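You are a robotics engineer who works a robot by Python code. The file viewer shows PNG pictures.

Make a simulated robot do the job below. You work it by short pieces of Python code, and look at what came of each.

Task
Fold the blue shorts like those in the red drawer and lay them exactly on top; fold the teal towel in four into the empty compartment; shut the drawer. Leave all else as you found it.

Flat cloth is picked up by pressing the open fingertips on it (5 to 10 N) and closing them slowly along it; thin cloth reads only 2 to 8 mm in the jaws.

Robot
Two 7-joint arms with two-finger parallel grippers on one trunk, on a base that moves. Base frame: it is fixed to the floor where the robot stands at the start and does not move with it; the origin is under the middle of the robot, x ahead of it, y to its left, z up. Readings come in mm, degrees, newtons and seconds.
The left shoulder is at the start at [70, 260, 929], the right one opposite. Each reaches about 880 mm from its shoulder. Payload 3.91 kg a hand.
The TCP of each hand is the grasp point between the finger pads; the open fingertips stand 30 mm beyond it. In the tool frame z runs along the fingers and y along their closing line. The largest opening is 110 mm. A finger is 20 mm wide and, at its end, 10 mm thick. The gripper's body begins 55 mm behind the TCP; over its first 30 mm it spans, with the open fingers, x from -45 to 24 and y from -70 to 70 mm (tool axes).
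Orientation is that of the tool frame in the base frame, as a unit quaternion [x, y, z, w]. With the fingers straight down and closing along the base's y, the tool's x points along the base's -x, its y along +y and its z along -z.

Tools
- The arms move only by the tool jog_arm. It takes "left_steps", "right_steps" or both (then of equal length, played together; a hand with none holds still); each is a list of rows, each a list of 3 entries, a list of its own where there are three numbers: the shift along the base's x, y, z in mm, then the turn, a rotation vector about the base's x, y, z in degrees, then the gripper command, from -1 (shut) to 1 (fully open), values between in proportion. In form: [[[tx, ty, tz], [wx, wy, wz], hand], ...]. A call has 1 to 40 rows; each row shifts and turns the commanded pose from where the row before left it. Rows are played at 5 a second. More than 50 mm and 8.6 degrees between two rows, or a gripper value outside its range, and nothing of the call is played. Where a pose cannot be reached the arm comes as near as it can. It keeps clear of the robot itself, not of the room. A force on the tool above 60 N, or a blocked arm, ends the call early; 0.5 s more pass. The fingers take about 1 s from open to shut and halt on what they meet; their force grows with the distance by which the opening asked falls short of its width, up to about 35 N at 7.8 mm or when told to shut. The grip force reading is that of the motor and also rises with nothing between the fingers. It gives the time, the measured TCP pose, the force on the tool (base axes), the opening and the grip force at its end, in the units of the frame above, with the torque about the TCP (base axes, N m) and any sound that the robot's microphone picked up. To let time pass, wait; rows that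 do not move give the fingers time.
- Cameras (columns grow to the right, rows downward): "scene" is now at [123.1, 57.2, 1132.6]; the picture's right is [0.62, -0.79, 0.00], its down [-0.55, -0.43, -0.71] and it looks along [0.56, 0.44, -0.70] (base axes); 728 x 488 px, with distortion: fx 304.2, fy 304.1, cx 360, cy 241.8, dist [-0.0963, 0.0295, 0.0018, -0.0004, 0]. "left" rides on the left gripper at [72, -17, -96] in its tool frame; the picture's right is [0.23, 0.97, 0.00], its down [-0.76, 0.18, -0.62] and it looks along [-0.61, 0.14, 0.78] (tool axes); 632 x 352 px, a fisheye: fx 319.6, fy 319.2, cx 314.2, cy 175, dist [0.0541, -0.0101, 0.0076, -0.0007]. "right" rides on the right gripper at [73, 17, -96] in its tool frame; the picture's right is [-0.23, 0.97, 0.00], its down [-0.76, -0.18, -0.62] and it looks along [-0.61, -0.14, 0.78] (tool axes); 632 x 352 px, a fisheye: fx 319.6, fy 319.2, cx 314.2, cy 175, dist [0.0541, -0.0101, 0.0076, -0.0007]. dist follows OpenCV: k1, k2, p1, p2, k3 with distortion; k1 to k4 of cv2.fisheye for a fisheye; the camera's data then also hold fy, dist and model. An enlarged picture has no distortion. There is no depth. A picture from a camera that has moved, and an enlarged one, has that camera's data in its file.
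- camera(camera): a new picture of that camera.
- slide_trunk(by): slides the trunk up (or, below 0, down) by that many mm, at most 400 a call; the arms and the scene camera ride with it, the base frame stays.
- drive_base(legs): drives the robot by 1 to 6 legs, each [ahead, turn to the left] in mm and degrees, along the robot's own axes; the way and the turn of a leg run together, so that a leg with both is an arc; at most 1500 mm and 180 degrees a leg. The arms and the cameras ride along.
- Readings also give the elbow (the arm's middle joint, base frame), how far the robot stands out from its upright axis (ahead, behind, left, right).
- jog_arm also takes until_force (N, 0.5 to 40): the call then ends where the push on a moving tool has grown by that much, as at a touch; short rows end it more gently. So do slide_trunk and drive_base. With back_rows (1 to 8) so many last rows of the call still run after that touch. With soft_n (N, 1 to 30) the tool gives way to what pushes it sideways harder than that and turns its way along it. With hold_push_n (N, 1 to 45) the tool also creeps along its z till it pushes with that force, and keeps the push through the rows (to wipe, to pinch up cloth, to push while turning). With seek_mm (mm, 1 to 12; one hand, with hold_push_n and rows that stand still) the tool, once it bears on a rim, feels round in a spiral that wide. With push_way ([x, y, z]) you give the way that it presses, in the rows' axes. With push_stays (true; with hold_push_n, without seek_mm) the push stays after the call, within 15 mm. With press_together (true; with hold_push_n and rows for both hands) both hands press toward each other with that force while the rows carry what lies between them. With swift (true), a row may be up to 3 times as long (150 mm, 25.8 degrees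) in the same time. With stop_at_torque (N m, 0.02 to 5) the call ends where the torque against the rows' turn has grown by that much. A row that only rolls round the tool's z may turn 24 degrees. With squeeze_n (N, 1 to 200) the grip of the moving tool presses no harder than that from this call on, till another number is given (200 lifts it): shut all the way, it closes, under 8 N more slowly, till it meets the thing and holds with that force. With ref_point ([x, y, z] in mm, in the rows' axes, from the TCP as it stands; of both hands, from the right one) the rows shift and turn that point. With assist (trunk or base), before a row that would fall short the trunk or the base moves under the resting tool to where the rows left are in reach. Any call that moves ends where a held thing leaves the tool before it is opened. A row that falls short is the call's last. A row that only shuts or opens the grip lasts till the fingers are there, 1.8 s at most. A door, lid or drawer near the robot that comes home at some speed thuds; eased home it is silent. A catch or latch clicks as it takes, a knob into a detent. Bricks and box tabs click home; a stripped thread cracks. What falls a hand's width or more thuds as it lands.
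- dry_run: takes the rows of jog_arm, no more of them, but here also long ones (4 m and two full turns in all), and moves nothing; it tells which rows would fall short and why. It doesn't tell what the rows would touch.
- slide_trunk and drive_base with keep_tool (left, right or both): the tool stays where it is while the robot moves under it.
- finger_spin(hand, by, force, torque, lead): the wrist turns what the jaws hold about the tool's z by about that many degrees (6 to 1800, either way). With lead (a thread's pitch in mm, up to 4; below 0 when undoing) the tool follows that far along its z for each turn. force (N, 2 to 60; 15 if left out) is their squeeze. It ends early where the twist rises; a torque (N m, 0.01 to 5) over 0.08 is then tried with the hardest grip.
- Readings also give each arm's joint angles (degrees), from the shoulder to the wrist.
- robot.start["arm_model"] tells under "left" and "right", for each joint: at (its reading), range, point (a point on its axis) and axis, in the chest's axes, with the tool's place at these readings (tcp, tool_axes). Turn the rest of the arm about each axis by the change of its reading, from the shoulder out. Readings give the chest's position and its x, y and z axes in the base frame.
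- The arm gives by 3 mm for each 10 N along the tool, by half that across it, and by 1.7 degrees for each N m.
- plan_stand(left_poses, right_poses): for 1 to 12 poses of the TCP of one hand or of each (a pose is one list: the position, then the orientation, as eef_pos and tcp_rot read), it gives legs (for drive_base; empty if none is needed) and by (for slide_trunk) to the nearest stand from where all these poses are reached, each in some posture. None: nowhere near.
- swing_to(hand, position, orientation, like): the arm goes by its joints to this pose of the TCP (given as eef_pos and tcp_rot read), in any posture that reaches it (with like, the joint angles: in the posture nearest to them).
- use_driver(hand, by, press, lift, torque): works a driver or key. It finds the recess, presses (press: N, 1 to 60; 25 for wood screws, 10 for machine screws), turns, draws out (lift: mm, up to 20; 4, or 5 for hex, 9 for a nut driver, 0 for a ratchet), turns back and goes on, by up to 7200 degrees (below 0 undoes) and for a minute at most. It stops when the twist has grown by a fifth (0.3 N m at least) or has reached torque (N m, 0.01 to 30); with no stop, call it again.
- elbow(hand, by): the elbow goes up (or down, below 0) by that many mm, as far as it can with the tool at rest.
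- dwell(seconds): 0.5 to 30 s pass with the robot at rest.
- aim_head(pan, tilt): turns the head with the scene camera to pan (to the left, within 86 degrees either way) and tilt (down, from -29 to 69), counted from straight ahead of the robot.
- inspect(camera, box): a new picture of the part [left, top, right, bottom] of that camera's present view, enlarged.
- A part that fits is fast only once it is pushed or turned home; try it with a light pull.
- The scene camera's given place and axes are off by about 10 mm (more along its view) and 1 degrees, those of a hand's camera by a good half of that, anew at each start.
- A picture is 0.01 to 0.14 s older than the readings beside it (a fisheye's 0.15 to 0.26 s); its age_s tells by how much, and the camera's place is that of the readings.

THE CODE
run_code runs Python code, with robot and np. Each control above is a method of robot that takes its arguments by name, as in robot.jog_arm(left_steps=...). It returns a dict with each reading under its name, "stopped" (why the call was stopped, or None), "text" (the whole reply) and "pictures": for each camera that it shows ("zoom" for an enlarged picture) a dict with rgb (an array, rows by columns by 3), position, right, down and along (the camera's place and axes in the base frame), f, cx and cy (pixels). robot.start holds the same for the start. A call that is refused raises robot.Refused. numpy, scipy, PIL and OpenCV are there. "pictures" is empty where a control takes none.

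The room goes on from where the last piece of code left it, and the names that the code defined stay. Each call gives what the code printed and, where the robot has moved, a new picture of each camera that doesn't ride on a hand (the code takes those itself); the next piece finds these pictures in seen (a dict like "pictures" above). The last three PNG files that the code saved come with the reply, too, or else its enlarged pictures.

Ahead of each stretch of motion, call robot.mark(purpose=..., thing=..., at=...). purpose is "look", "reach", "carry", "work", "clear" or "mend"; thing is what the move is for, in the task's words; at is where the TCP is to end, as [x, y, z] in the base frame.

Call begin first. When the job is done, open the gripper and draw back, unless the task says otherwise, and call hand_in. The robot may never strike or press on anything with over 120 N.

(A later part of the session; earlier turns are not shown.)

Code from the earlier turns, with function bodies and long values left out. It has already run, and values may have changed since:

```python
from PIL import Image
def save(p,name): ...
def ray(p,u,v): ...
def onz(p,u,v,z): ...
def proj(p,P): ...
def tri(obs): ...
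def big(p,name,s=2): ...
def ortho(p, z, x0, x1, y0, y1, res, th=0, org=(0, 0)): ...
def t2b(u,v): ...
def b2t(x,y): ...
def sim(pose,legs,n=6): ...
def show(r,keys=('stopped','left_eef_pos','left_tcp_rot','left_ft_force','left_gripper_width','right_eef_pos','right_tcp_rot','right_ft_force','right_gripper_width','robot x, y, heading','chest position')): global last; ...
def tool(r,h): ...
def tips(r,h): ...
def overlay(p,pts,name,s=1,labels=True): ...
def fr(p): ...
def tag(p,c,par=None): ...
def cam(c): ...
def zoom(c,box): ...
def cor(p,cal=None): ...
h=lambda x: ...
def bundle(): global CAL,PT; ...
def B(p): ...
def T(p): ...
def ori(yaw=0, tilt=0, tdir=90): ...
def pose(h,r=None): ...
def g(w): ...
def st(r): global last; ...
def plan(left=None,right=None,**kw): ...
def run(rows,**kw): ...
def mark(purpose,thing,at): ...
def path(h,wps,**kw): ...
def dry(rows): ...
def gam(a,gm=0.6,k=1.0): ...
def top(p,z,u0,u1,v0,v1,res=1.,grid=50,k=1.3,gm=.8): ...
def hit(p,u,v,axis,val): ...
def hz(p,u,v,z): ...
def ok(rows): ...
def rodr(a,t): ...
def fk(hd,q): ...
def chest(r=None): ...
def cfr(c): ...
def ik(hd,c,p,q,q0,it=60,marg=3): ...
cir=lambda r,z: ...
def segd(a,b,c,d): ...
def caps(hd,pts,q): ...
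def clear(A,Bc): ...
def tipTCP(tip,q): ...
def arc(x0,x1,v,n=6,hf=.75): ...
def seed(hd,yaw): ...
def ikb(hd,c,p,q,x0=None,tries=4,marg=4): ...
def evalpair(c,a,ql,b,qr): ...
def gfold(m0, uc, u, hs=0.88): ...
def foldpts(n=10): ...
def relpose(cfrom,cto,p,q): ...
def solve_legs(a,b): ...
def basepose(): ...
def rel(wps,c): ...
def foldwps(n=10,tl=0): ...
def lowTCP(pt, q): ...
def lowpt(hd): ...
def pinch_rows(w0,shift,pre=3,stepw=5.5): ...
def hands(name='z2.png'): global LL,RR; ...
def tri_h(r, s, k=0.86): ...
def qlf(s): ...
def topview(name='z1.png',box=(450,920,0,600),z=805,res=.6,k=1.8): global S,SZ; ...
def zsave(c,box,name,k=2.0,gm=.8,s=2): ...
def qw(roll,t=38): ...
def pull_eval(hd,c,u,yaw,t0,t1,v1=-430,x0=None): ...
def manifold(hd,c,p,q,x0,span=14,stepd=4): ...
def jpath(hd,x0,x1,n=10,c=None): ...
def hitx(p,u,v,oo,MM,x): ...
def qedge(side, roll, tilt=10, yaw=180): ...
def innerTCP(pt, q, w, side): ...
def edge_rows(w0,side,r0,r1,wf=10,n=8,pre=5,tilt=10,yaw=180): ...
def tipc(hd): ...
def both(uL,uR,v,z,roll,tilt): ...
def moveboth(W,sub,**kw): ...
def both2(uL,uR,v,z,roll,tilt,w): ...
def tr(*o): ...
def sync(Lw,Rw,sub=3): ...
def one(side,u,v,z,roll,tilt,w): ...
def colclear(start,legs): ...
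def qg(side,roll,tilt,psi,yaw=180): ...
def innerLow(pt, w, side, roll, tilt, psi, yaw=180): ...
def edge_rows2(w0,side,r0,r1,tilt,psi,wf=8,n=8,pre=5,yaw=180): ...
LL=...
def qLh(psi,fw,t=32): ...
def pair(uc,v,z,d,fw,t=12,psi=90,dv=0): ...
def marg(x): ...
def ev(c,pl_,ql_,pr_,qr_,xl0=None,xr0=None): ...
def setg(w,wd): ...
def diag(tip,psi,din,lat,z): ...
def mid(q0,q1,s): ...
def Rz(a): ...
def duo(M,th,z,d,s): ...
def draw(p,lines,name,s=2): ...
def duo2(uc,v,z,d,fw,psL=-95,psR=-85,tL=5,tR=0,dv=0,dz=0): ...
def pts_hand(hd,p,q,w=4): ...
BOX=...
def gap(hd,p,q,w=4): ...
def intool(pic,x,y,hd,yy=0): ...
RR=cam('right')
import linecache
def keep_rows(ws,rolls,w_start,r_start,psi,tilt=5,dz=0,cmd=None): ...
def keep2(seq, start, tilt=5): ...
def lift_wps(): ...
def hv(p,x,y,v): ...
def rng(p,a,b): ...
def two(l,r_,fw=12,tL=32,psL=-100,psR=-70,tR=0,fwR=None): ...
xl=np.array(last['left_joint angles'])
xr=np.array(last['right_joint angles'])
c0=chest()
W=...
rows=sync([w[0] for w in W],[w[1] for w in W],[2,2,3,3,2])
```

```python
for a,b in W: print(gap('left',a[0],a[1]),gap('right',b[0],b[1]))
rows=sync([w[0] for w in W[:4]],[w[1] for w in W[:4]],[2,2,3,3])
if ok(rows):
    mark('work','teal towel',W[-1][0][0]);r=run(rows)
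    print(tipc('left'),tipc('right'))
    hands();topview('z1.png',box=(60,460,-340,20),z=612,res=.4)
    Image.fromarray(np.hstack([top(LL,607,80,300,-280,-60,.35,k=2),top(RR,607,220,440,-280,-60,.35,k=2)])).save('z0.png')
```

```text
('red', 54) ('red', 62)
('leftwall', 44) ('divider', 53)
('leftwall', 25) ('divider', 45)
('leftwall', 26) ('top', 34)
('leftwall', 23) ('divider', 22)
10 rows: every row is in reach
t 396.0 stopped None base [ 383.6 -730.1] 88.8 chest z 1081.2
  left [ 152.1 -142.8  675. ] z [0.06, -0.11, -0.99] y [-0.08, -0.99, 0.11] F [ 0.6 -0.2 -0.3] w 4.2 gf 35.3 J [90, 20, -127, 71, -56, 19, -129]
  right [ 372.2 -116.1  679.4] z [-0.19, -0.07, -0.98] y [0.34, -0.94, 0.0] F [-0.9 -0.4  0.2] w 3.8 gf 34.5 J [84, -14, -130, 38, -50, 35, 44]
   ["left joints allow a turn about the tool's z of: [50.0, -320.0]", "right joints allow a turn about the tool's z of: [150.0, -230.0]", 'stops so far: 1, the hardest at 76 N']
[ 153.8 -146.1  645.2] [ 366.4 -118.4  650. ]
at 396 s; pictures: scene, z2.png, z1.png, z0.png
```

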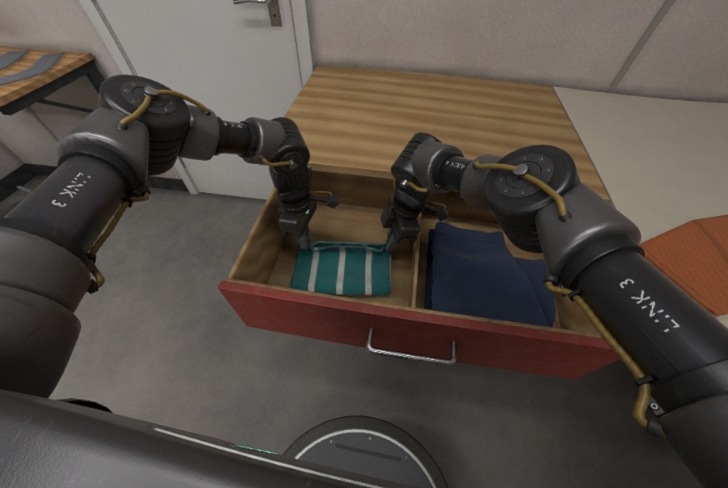

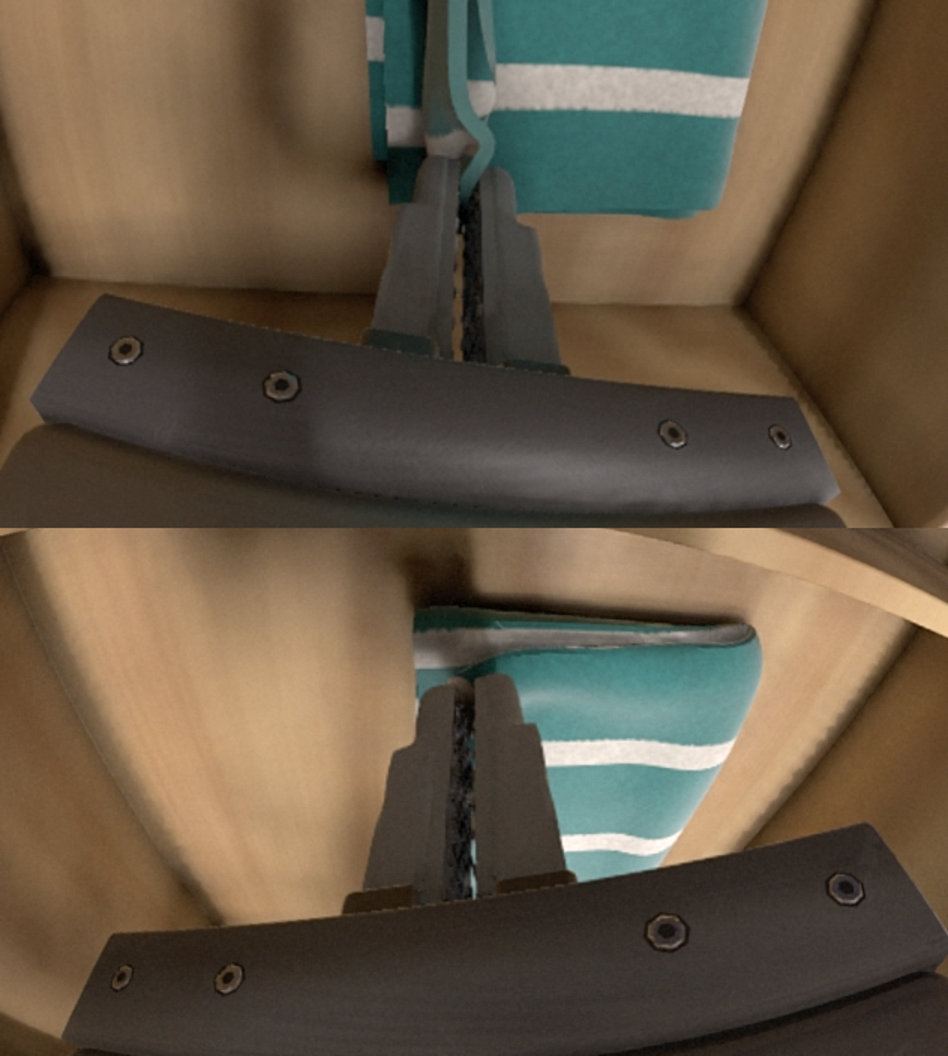

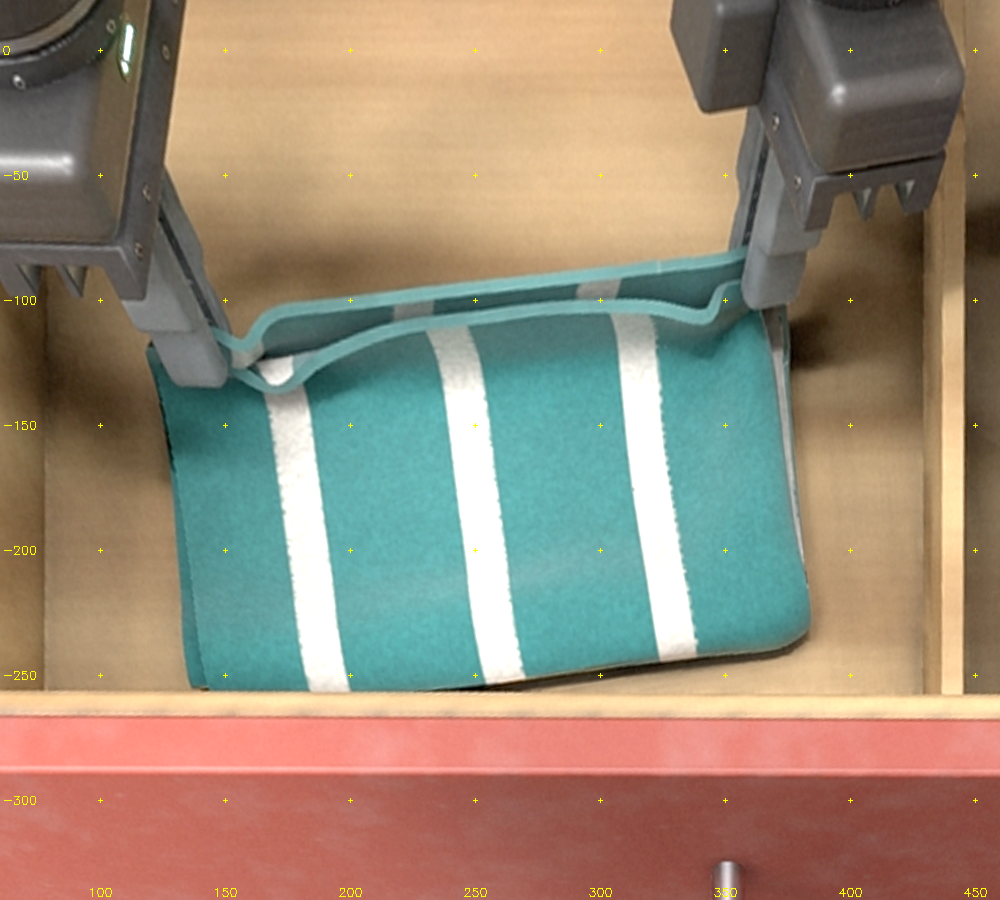

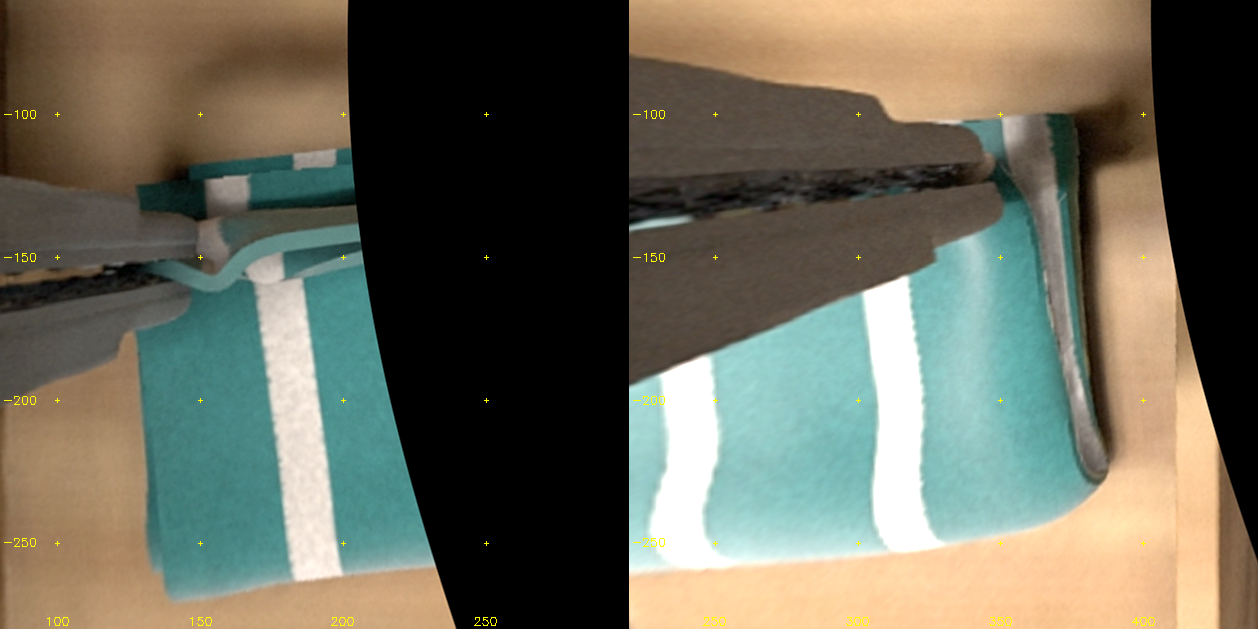

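```python
W=[two([156,-141,626],[368,-111,634],fw=-7,tL=3,psL=-95,psR=-70,fwR=0,tR=-12)]
for a,b in W: print(gap('left',a[0],a[1]),gap('right',b[0],b[1]))
rows=sync([w[0] for w in W],[w[1] for w in W],[3])
if ok(rows):
    r=run(rows)
    print(tipc('left'),tipc('right'))
    hands();topview('z1.png',box=(60,460,-340,20),z=618,res=.4)
    Image.fromarray(np.hstack([top(LL,610,80,300,-280,-60,.35,k=2),top(RR,618,220,440,-280,-60,.35,k=2)])).save('z0.png')
```

```text
d 214.3 ('leftwall', 26) ('top', 26)
3 rows: every row is in reach
t 397.8 stopped None base [ 383.6 -730.1] 88.8 chest z 1080.6
  left [ 155.1 -136.9  656.3] z [0.05, -0.12, -0.99] y [-0.09, -0.99, 0.12] F [ 0.7 -0.2  0.8] w 4.2 gf 35.2 J [87, 18, -125, 65, -58, 19, -133]
  right [ 374.5 -109.   662.4] z [-0.2, -0.07, -0.98] y [0.34, -0.94, 0.0] F [-0.7 -0.2  0.5] w 3.8 gf 35.3 J [81, -17, -135, 30, -48, 40, 44]
   ["left joints allow a turn about the tool's z of: [50.0, -320.0]", "right joints allow a turn about the tool's z of: [140.0, -230.0]", 'stops so far: 1, the hardest at 76 N']
[ 156.6 -140.5  626.6] [ 368.5 -111.2  633.1]
at 399 s; pictures: scene, z2.png, z1.png, z0.png
```

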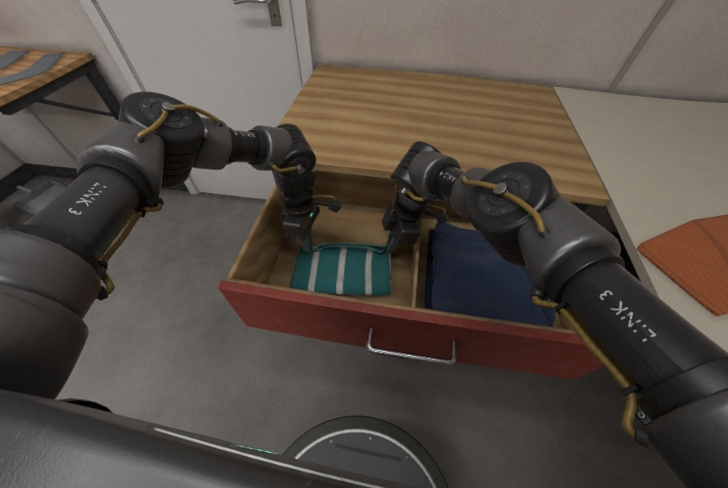

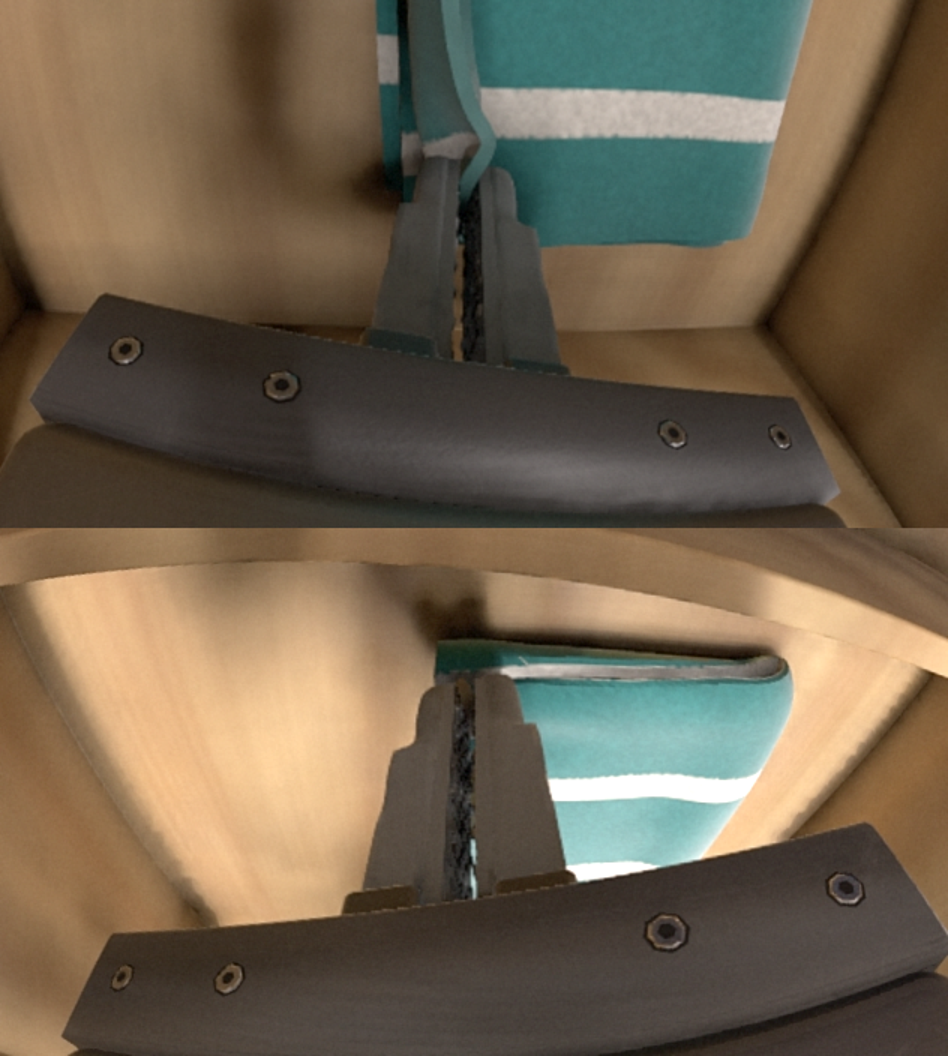

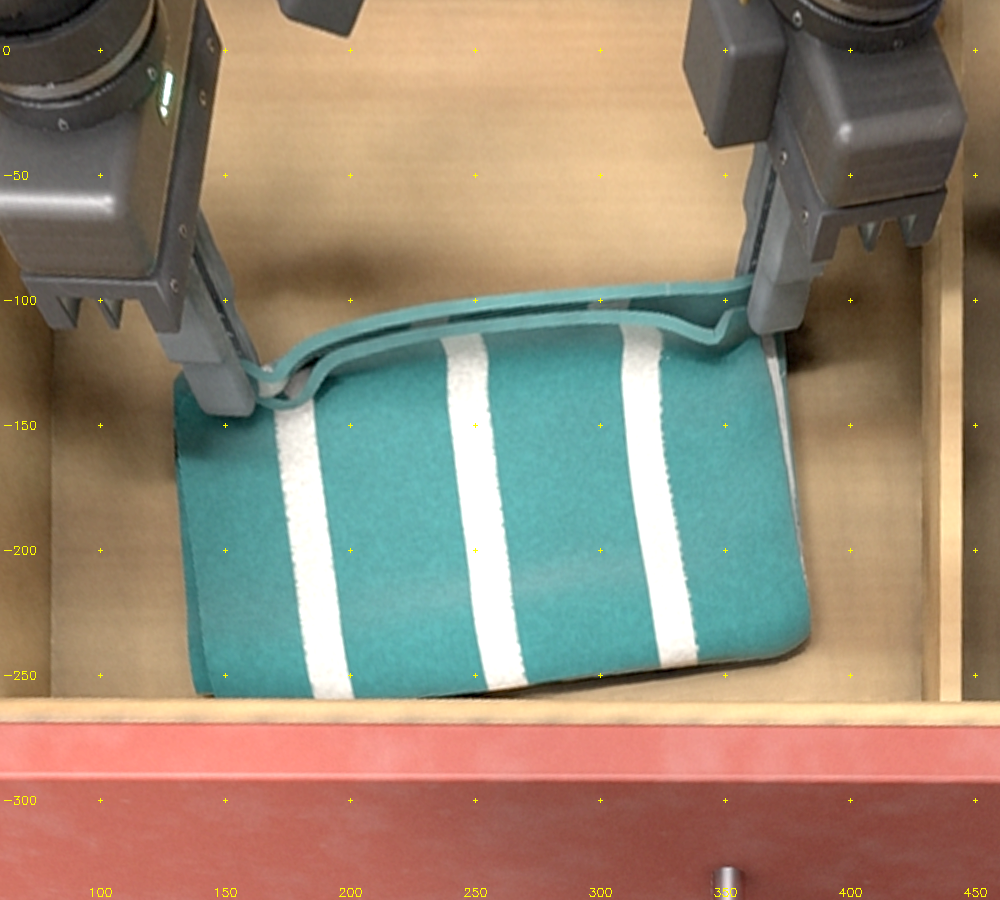

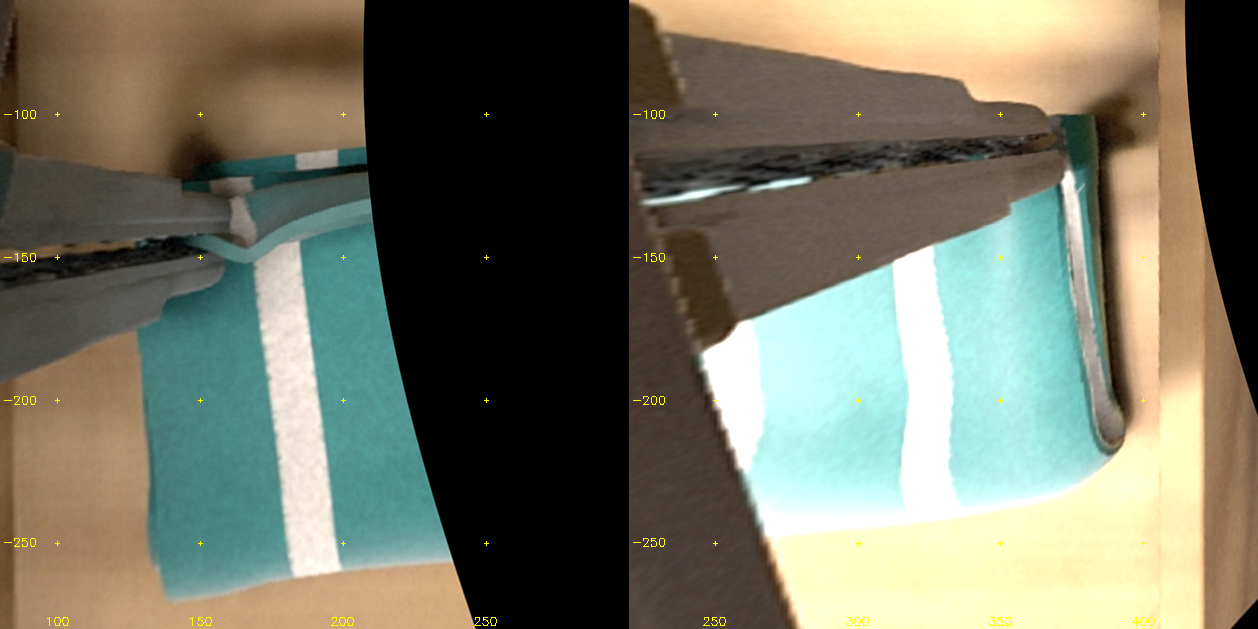

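```python
pl,ql=pose('left');pr,qr=pose('right')
qr2=qLh(-70,4,-12)
Lw=[(pl+[-1,8,4],ql,g(24)),(pl+[-2,14,30],ql,g(26))]
tr0=tipc('right')
Rw=[(tipTCP(tr0+[0,7,6],qLh(-70,2,-12)),qLh(-70,2,-12),g(28)),(tipTCP(tr0+[1,11,34],qr2),qr2,g(30))]
for a,b in zip(Lw,Rw): print(gap('left',a[0],a[1],26),gap('right',b[0],b[1],30))
rows=sync(Lw,Rw,[3,3])
if ok(rows):
    mark('clear','teal towel',Lw[-1][0]);r=run(rows)
    hands();topview('z1.png',box=(60,460,-340,20),z=615,res=.4)
    Image.fromarray(np.hstack([top(LL,612,80,300,-280,-60,.35,k=2),top(RR,618,220,440,-280,-60,.35,k=2)])).save('z0.png')
```

```text
('leftwall', 27) ('top', 24)
('leftwall', 26) ('top', 25)
6 rows: every row is in reach
t 403.1 stopped None base [ 383.6 -730.1] 88.8 chest z 1080.6
  left [ 152.5 -123.4  686. ] z [0.05, -0.12, -0.99] y [-0.09, -0.99, 0.12] F [ 0.2  0.  -0.3] w 24.4 gf 0.0 J [90, 18, -125, 63, -60, 22, -134]
  right [ 375.  -100.4  696.6] z [-0.2, -0.01, -0.98] y [0.34, -0.94, -0.06] F [-0.   0.2  0.3] w 30.8 gf 0.0 J [87, -12, -127, 41, -50, 30, 44]
   ["left joints allow a turn about the tool's z of: [50.0, -320.0]", "right joints allow a turn about the tool's z of: [160.0, -230.0]", 'stops so far: 1, the hardest at 76 N']
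at 403 s; pictures: scene, z2.png, z1.png, z0.png
```

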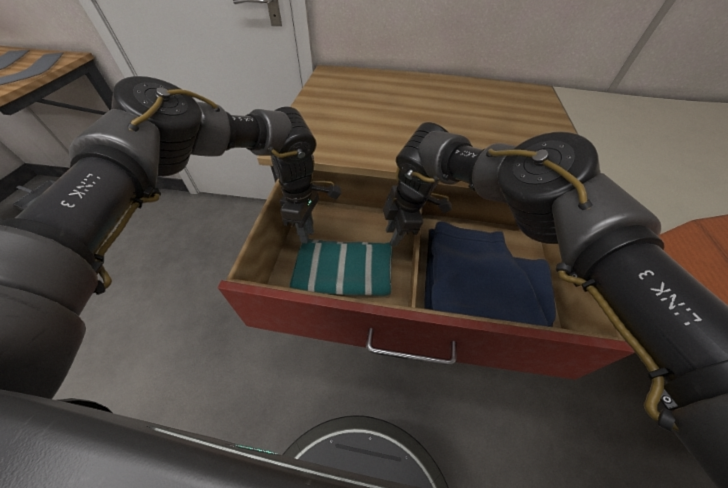

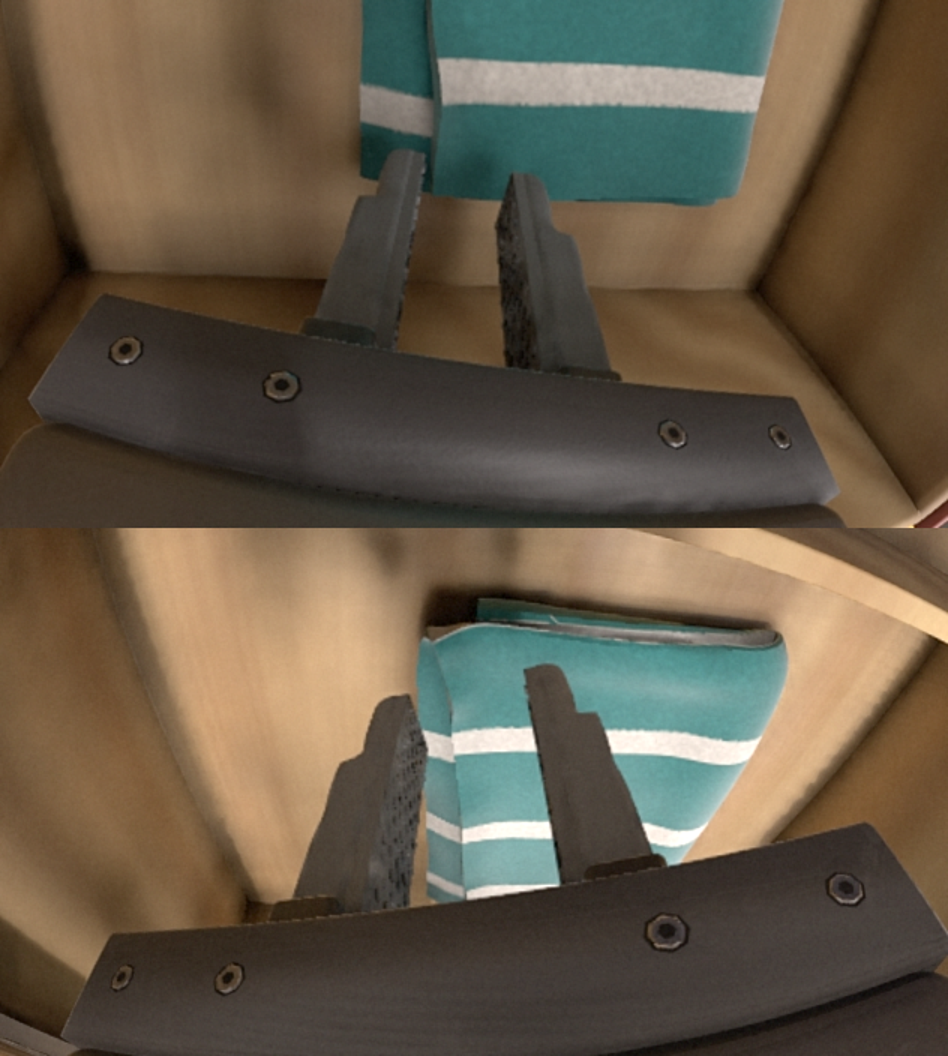

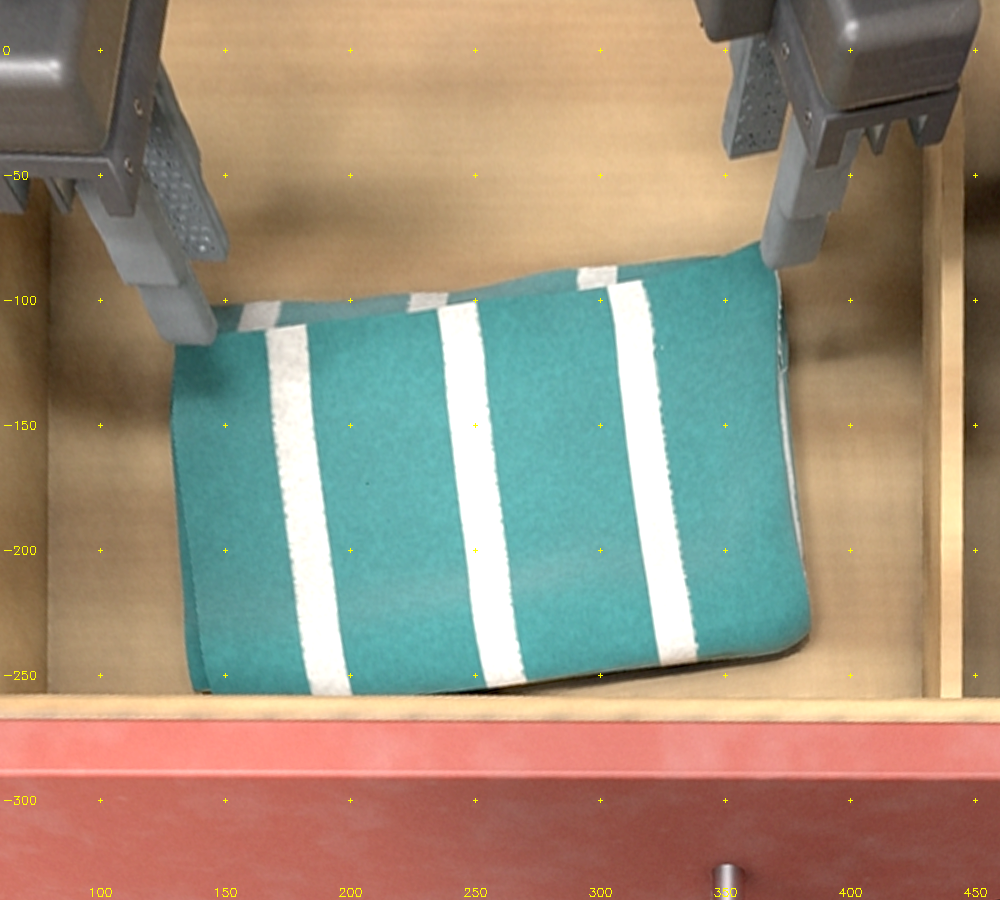

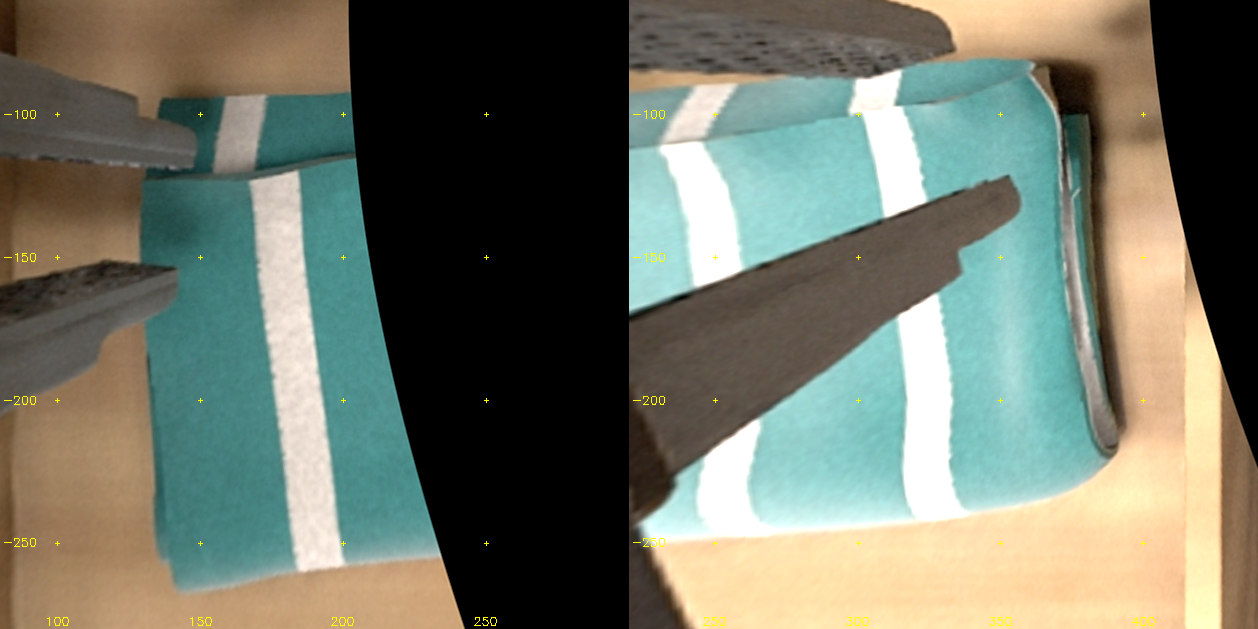

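```python
ZL=zsave('left',[210,20,340,150],'z1.png',k=2.4)
ZR=zsave('right',[260,20,400,160],'z2.png',k=2.0)
ZS=zsave('scene',[280,215,410,305],'z3.png',k=2.0)
```

```text
at 403 s; pictures: z1.png, z2.png, z3.png
```

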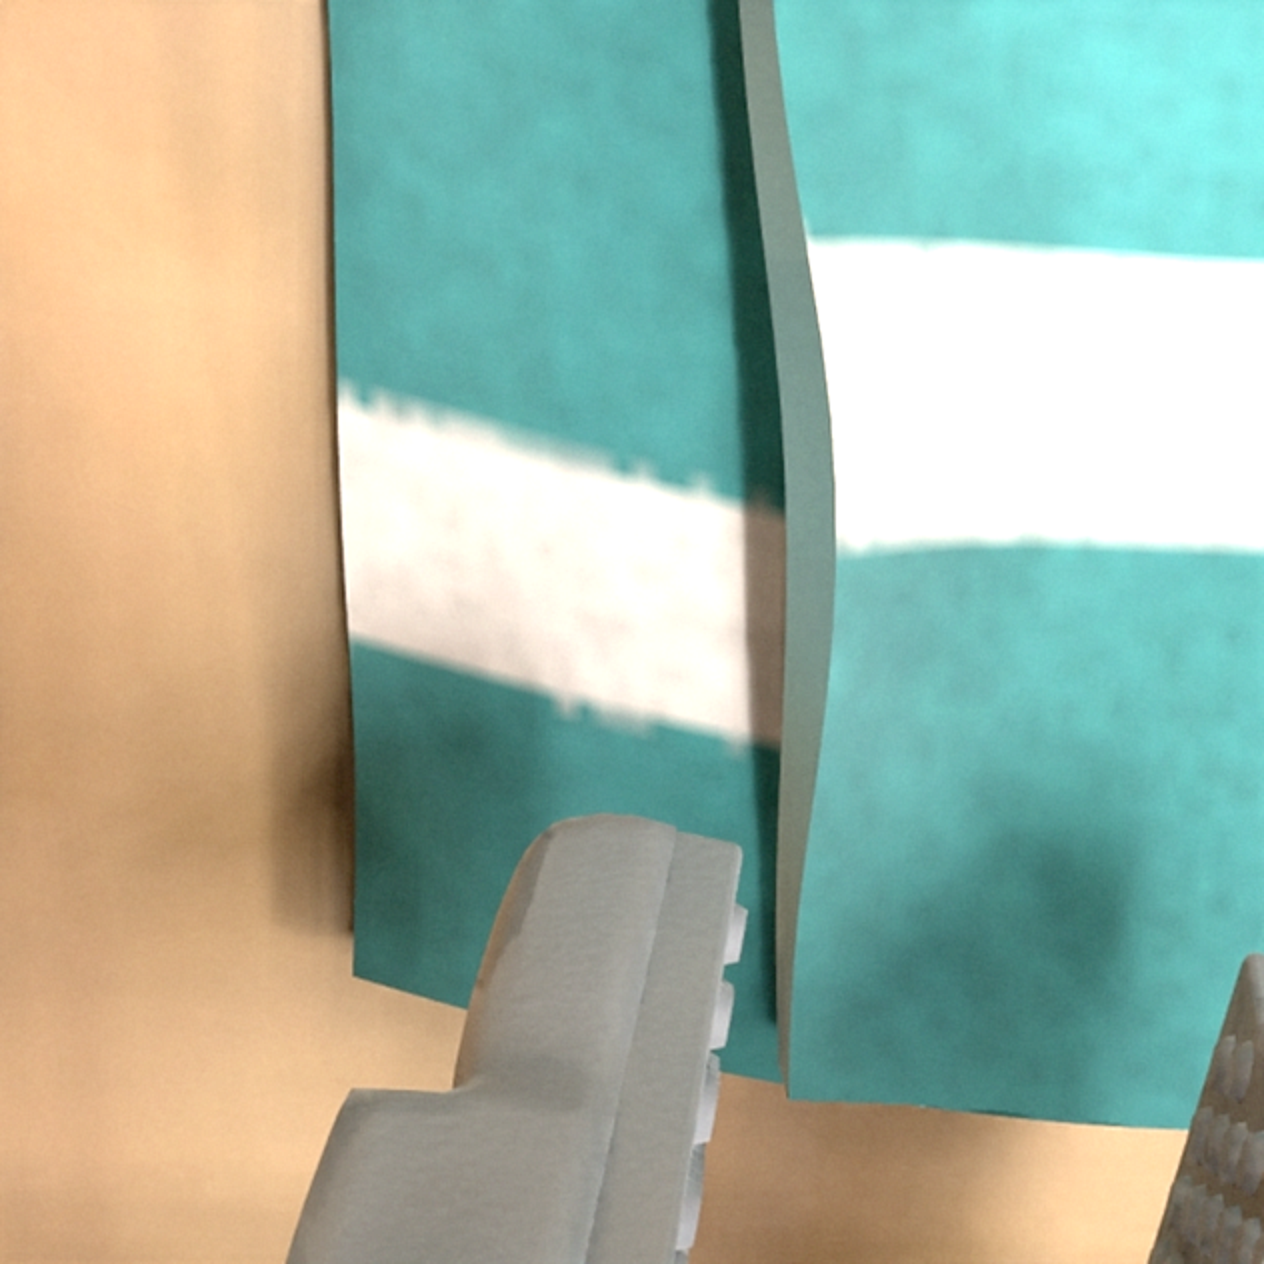

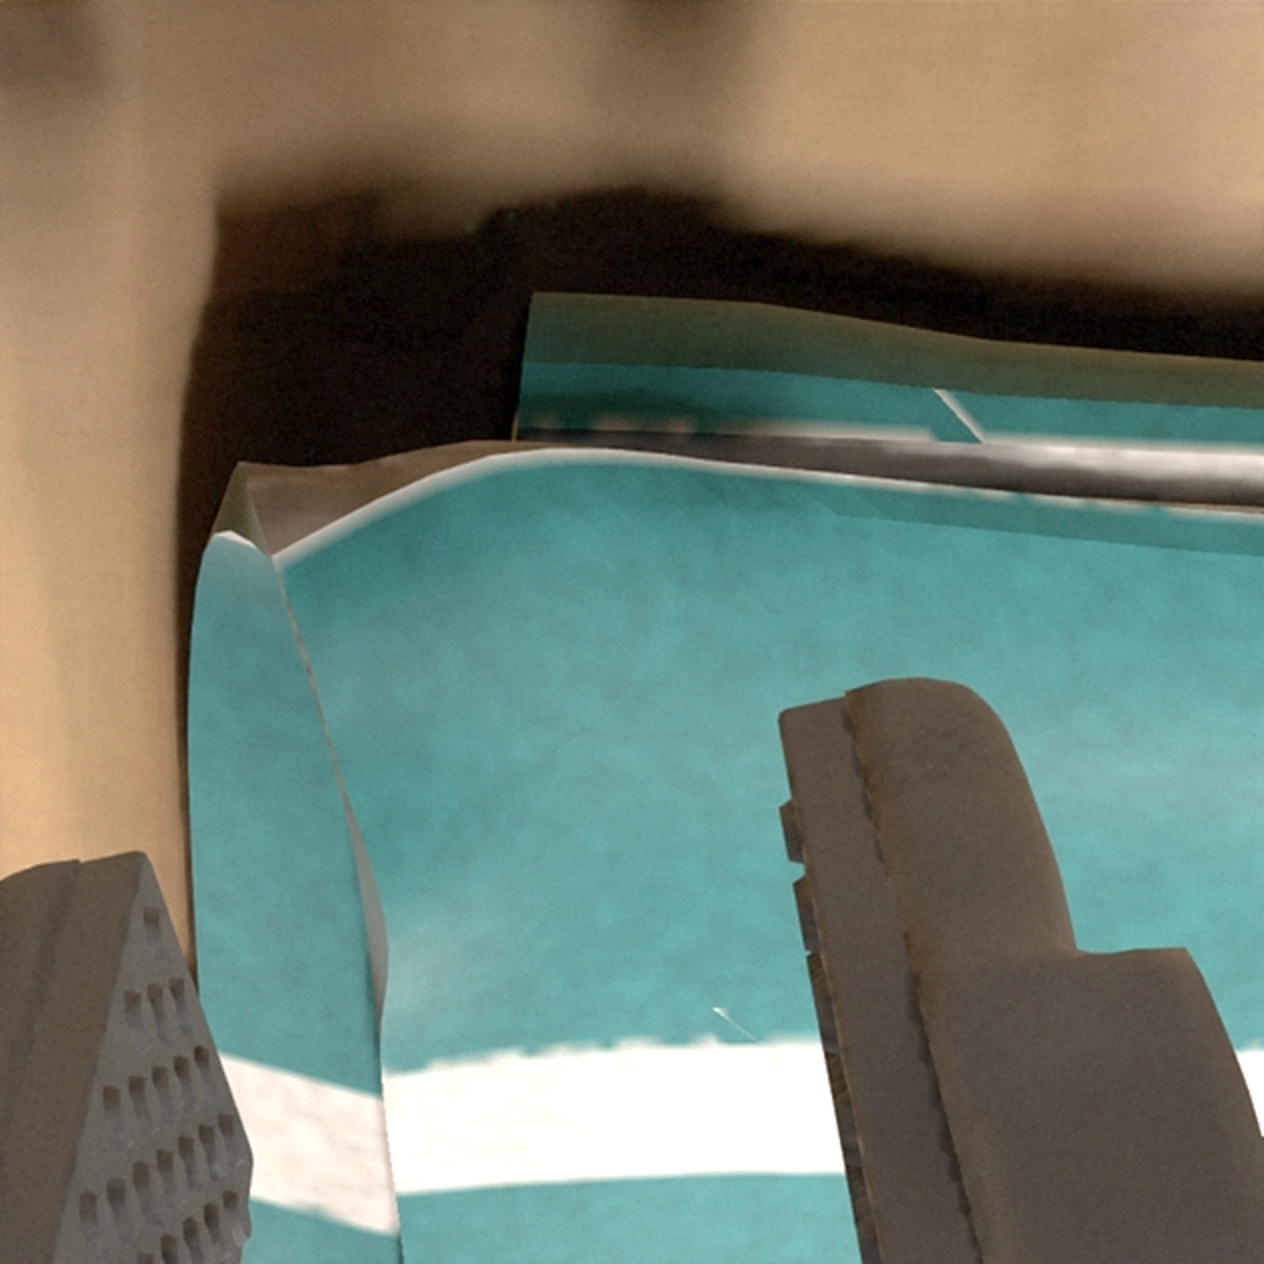

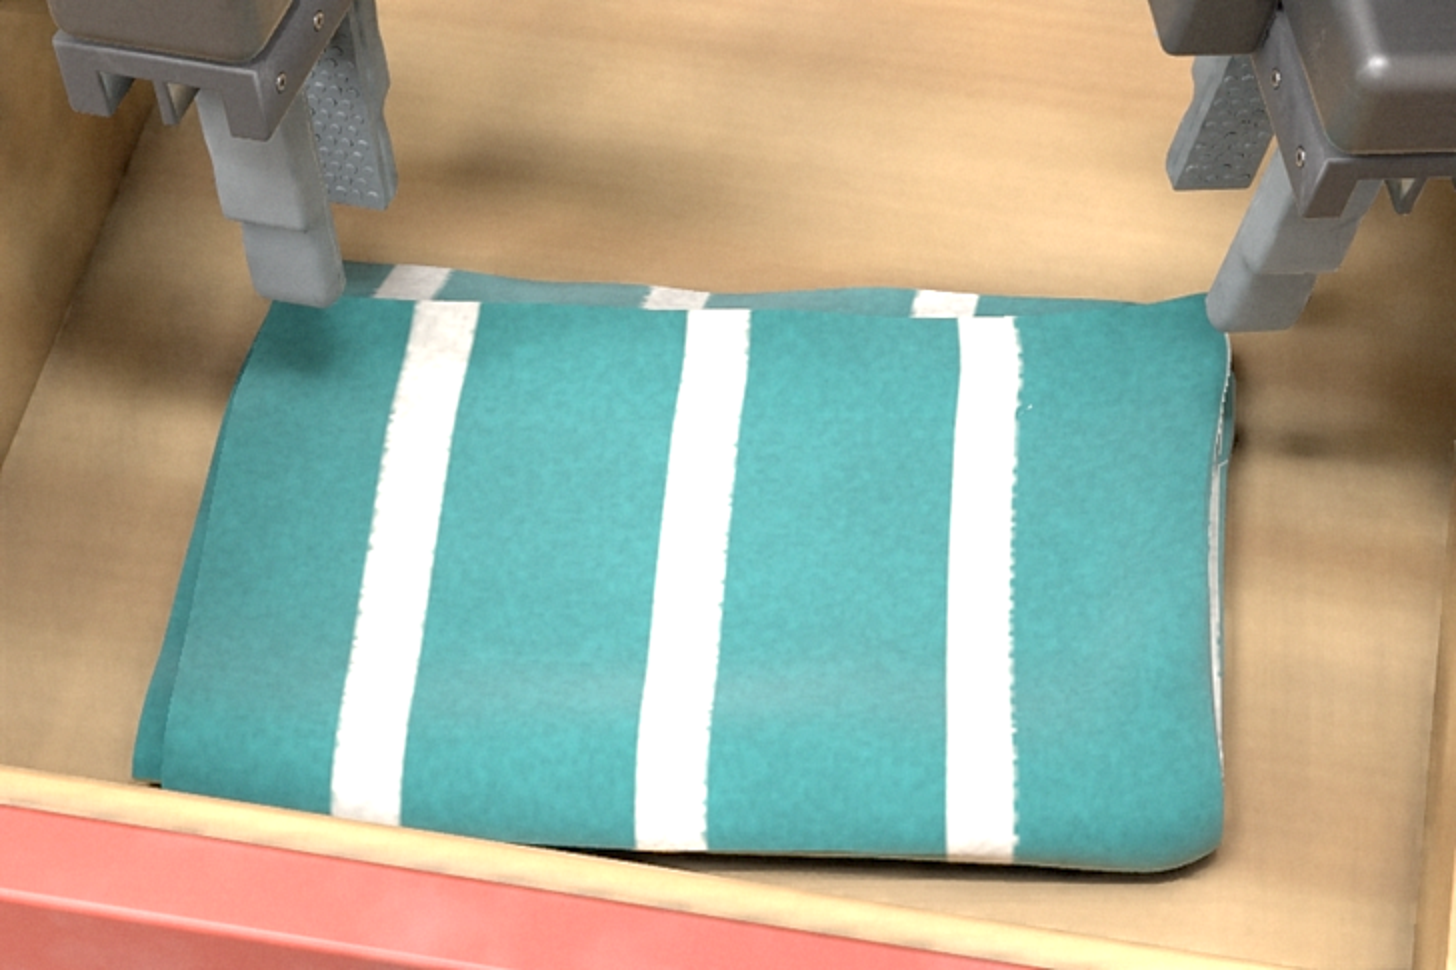

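```python
print('Bm stripe',tr((ZL,838,553),(ZS,416,303)),'T stripe',tr((ZL,350,637),(ZS,395,266)))
print('A',hz(ZL,h(790),h(1098),621),'B',hz(ZL,h(355),h(975),608))
print('top r3',tr((ZR,388,1073),(ZS,1016,319)),'right held corner',tr((ZR,272,560),(ZS,1212,296)))
print('free right corner',hz(ZR,h(530),h(330),612))
S=cam('scene');Zh=zsave('scene',[340,290,490,385],'z1.png',k=1.6)
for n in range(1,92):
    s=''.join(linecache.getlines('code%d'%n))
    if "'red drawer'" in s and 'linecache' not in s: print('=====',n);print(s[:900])
```

```text
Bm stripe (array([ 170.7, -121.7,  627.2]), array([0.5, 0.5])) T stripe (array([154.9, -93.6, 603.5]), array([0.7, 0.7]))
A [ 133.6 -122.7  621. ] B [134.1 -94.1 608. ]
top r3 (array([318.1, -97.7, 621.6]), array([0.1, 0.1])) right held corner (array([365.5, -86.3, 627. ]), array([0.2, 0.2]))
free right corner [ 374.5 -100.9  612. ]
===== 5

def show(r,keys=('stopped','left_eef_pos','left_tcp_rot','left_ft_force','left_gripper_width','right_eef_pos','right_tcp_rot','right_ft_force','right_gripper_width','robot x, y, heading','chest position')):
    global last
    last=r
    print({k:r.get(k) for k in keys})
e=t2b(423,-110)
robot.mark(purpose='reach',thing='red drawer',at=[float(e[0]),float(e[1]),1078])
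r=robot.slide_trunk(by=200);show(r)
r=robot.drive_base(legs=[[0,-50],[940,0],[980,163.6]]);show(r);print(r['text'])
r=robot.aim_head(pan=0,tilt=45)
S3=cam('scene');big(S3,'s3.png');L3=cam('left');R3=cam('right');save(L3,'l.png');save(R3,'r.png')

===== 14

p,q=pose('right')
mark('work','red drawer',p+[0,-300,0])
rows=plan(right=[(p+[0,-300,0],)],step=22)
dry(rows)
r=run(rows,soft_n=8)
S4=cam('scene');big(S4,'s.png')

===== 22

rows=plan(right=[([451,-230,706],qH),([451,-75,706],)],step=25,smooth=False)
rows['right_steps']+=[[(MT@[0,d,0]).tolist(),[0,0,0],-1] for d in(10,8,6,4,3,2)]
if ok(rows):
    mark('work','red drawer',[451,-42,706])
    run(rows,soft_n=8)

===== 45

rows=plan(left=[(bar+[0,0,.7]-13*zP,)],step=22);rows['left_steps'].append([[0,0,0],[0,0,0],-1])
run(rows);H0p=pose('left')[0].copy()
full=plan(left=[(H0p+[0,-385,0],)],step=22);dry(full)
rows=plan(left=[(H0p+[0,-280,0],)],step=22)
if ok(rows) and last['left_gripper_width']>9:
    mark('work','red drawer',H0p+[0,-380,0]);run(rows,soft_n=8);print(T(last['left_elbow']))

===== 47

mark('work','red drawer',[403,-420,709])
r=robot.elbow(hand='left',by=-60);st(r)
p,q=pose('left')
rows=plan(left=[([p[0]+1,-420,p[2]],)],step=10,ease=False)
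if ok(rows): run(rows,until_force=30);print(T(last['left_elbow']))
at 403 s; pictures: z1.png
```

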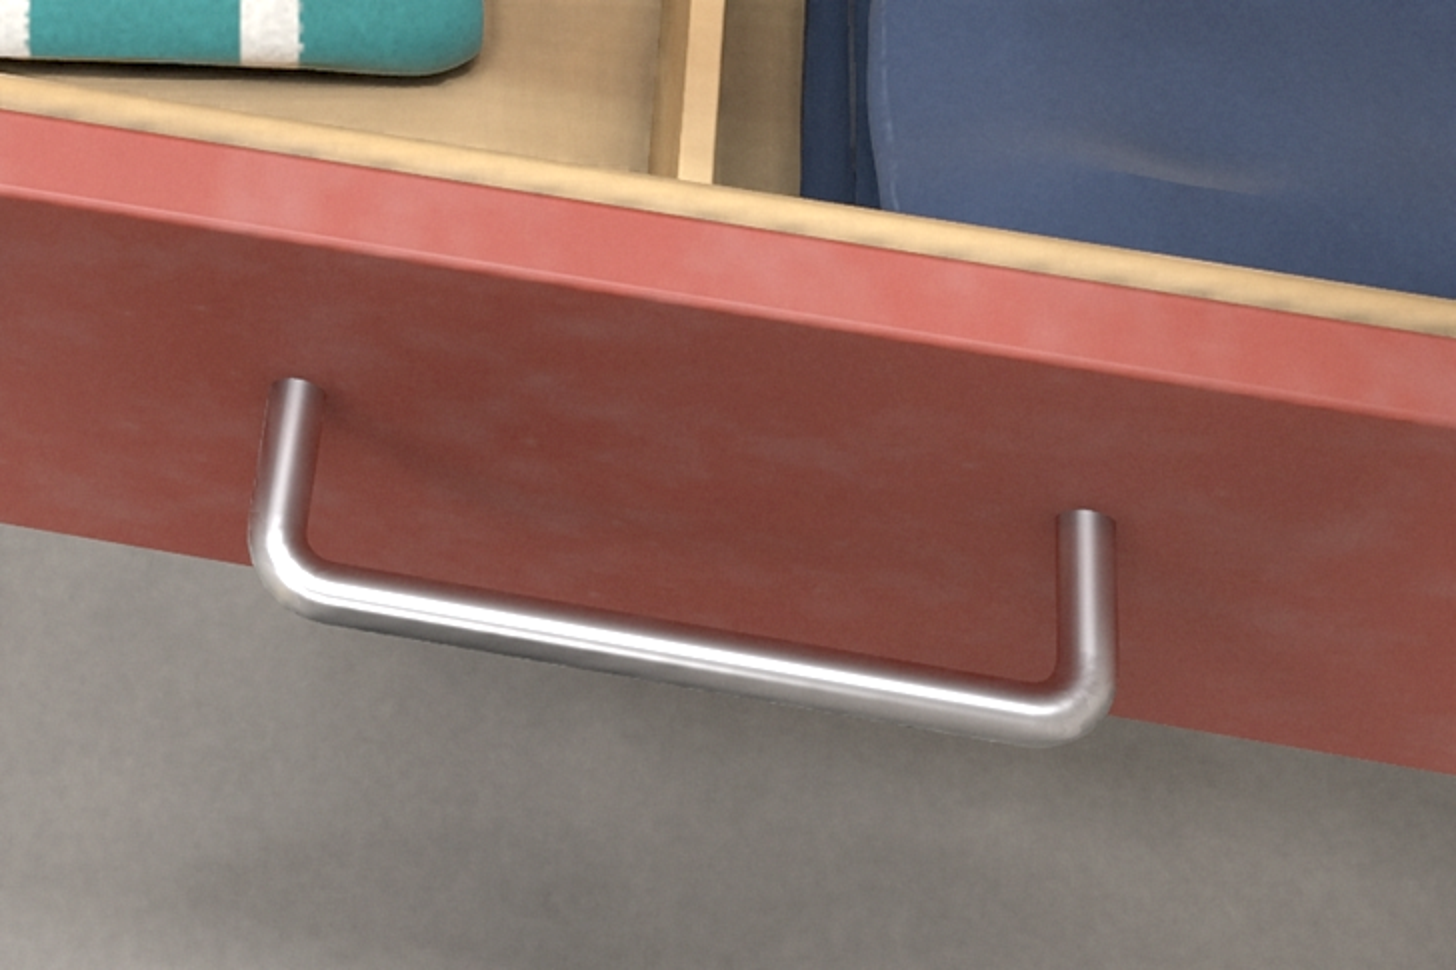

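```python
print('posts',hz(Zh,h(297),h(385),700),hz(Zh,h(1087),h(515),700),'bar',hz(Zh,h(660),h(655),700))
print('front top edge',hv(Zh,700,302,-363),'bottom',hv(Zh,1300,746,-363))
xl=np.array(last['left_joint angles']);xr=np.array(last['right_joint angles'])
c0=chest()
def pushpose(u,v,z,fw,psi=-80,t=0):
    q=qLh(psi,fw,t);return tipTCP([u,v,z],q),q
for dz in(0,80,150):
  for u in(560,600):
    x=xr;o=[]
    for v,z,fw in((-250,840,15),(-385,830,25),(-380,720,28),(-250,720,38),(-100,720,50),(5,720,55)):
        p,q=pushpose(u,v,z,fw);x,e,P=ikb('right',(c0[0],c0[1],c0[2],c0[3]+dz),p,q,x);o.append((round(e),np.round(x).astype(int).tolist()))
    print(dz,u);[print('   ',i) for i in o]
```

```text
posts [ 353.8 -361.4  700. ] [ 513.7 -361.7  700. ] bar [ 431.3 -403.4  700. ]
front top edge [ 426.7 -363.   773.6] bottom [ 588.  -363.   588.4]
0 560
    (0, [109, 25, -106, 126, -76, -5, 88])
    (69, [135, -7, -143, 140, -34, -9, 114])
    (41, [103, -10, -143, 140, -62, -42, 133])
    (0, [102, 3, -142, 131, -64, -54, 116])
    (0, [97, 15, -137, 106, -38, -54, 71])
    (0, [94, 12, -139, 85, -22, -44, 56])
0 600
    (0, [110, 32, -108, 127, -75, -6, 83])
    (80, [131, 9, -143, 140, -40, -8, 101])
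    (51, [101, 6, -143, 140, -59, -46, 114])
    (0, [102, 14, -142, 133, -59, -57, 103])
    (0, [95, 25, -134, 108, -31, -55, 57])
    (0, [92, 21, -135, 86, -18, -44, 45])
80 560
    (0, [99, 24, -111, 122, -73, -17, 85])
    (51, [113, -8, -143, 140, -49, -31, 122])
    (11, [84, -3, -143, 137, -80, -58, 139])
    (0, [85, 13, -133, 120, -63, -62, 97])
    (0, [85, 16, -137, 97, -23, -57, 55])
    (0, [83, 11, -140, 74, -13, -44, 49])
80 600
    (0, [100, 31, -113, 124, -71, -17, 80])
    (61, [110, 8, -143, 140, -49, -32, 107])
    (11, [83, 7, -143, 140, -80, -65, 131])
    (0, [78, 29, -122, 122, -57, -66, 73])
    (0, [78, 29, -126, 98, -14, -58, 32])
    (0, [77, 22, -126, 75, -7, -44, 28])
150 560
    (0, [91, 23, -115, 116, -68, -25, 80])
    (18, [93, -7, -143, 140, -71, -50, 137])
    (0, [72, 1, -143, 124, -80, -66, 130])
    (0, [79, 13, -141, 110, -39, -64, 77])
    (0, [77, 13, -142, 86, -11, -55, 49])
    (0, [73, 7, -143, 60, -7, -40, 46])
150 600
    (0, [91, 30, -116, 118, -65, -26, 74])
    (26, [92, 7, -143, 140, -65, -54, 118])
    (0, [72, 14, -140, 126, -71, -71, 110])
    (0, [78, 24, -141, 112, -22, -65, 55])
    (0, [77, 19, -142, 87, -3, -54, 40])
    (0, [73, 13, -141, 61, -1, -39, 39])
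at 403 s; pictures: none, as the robot has not moved
```

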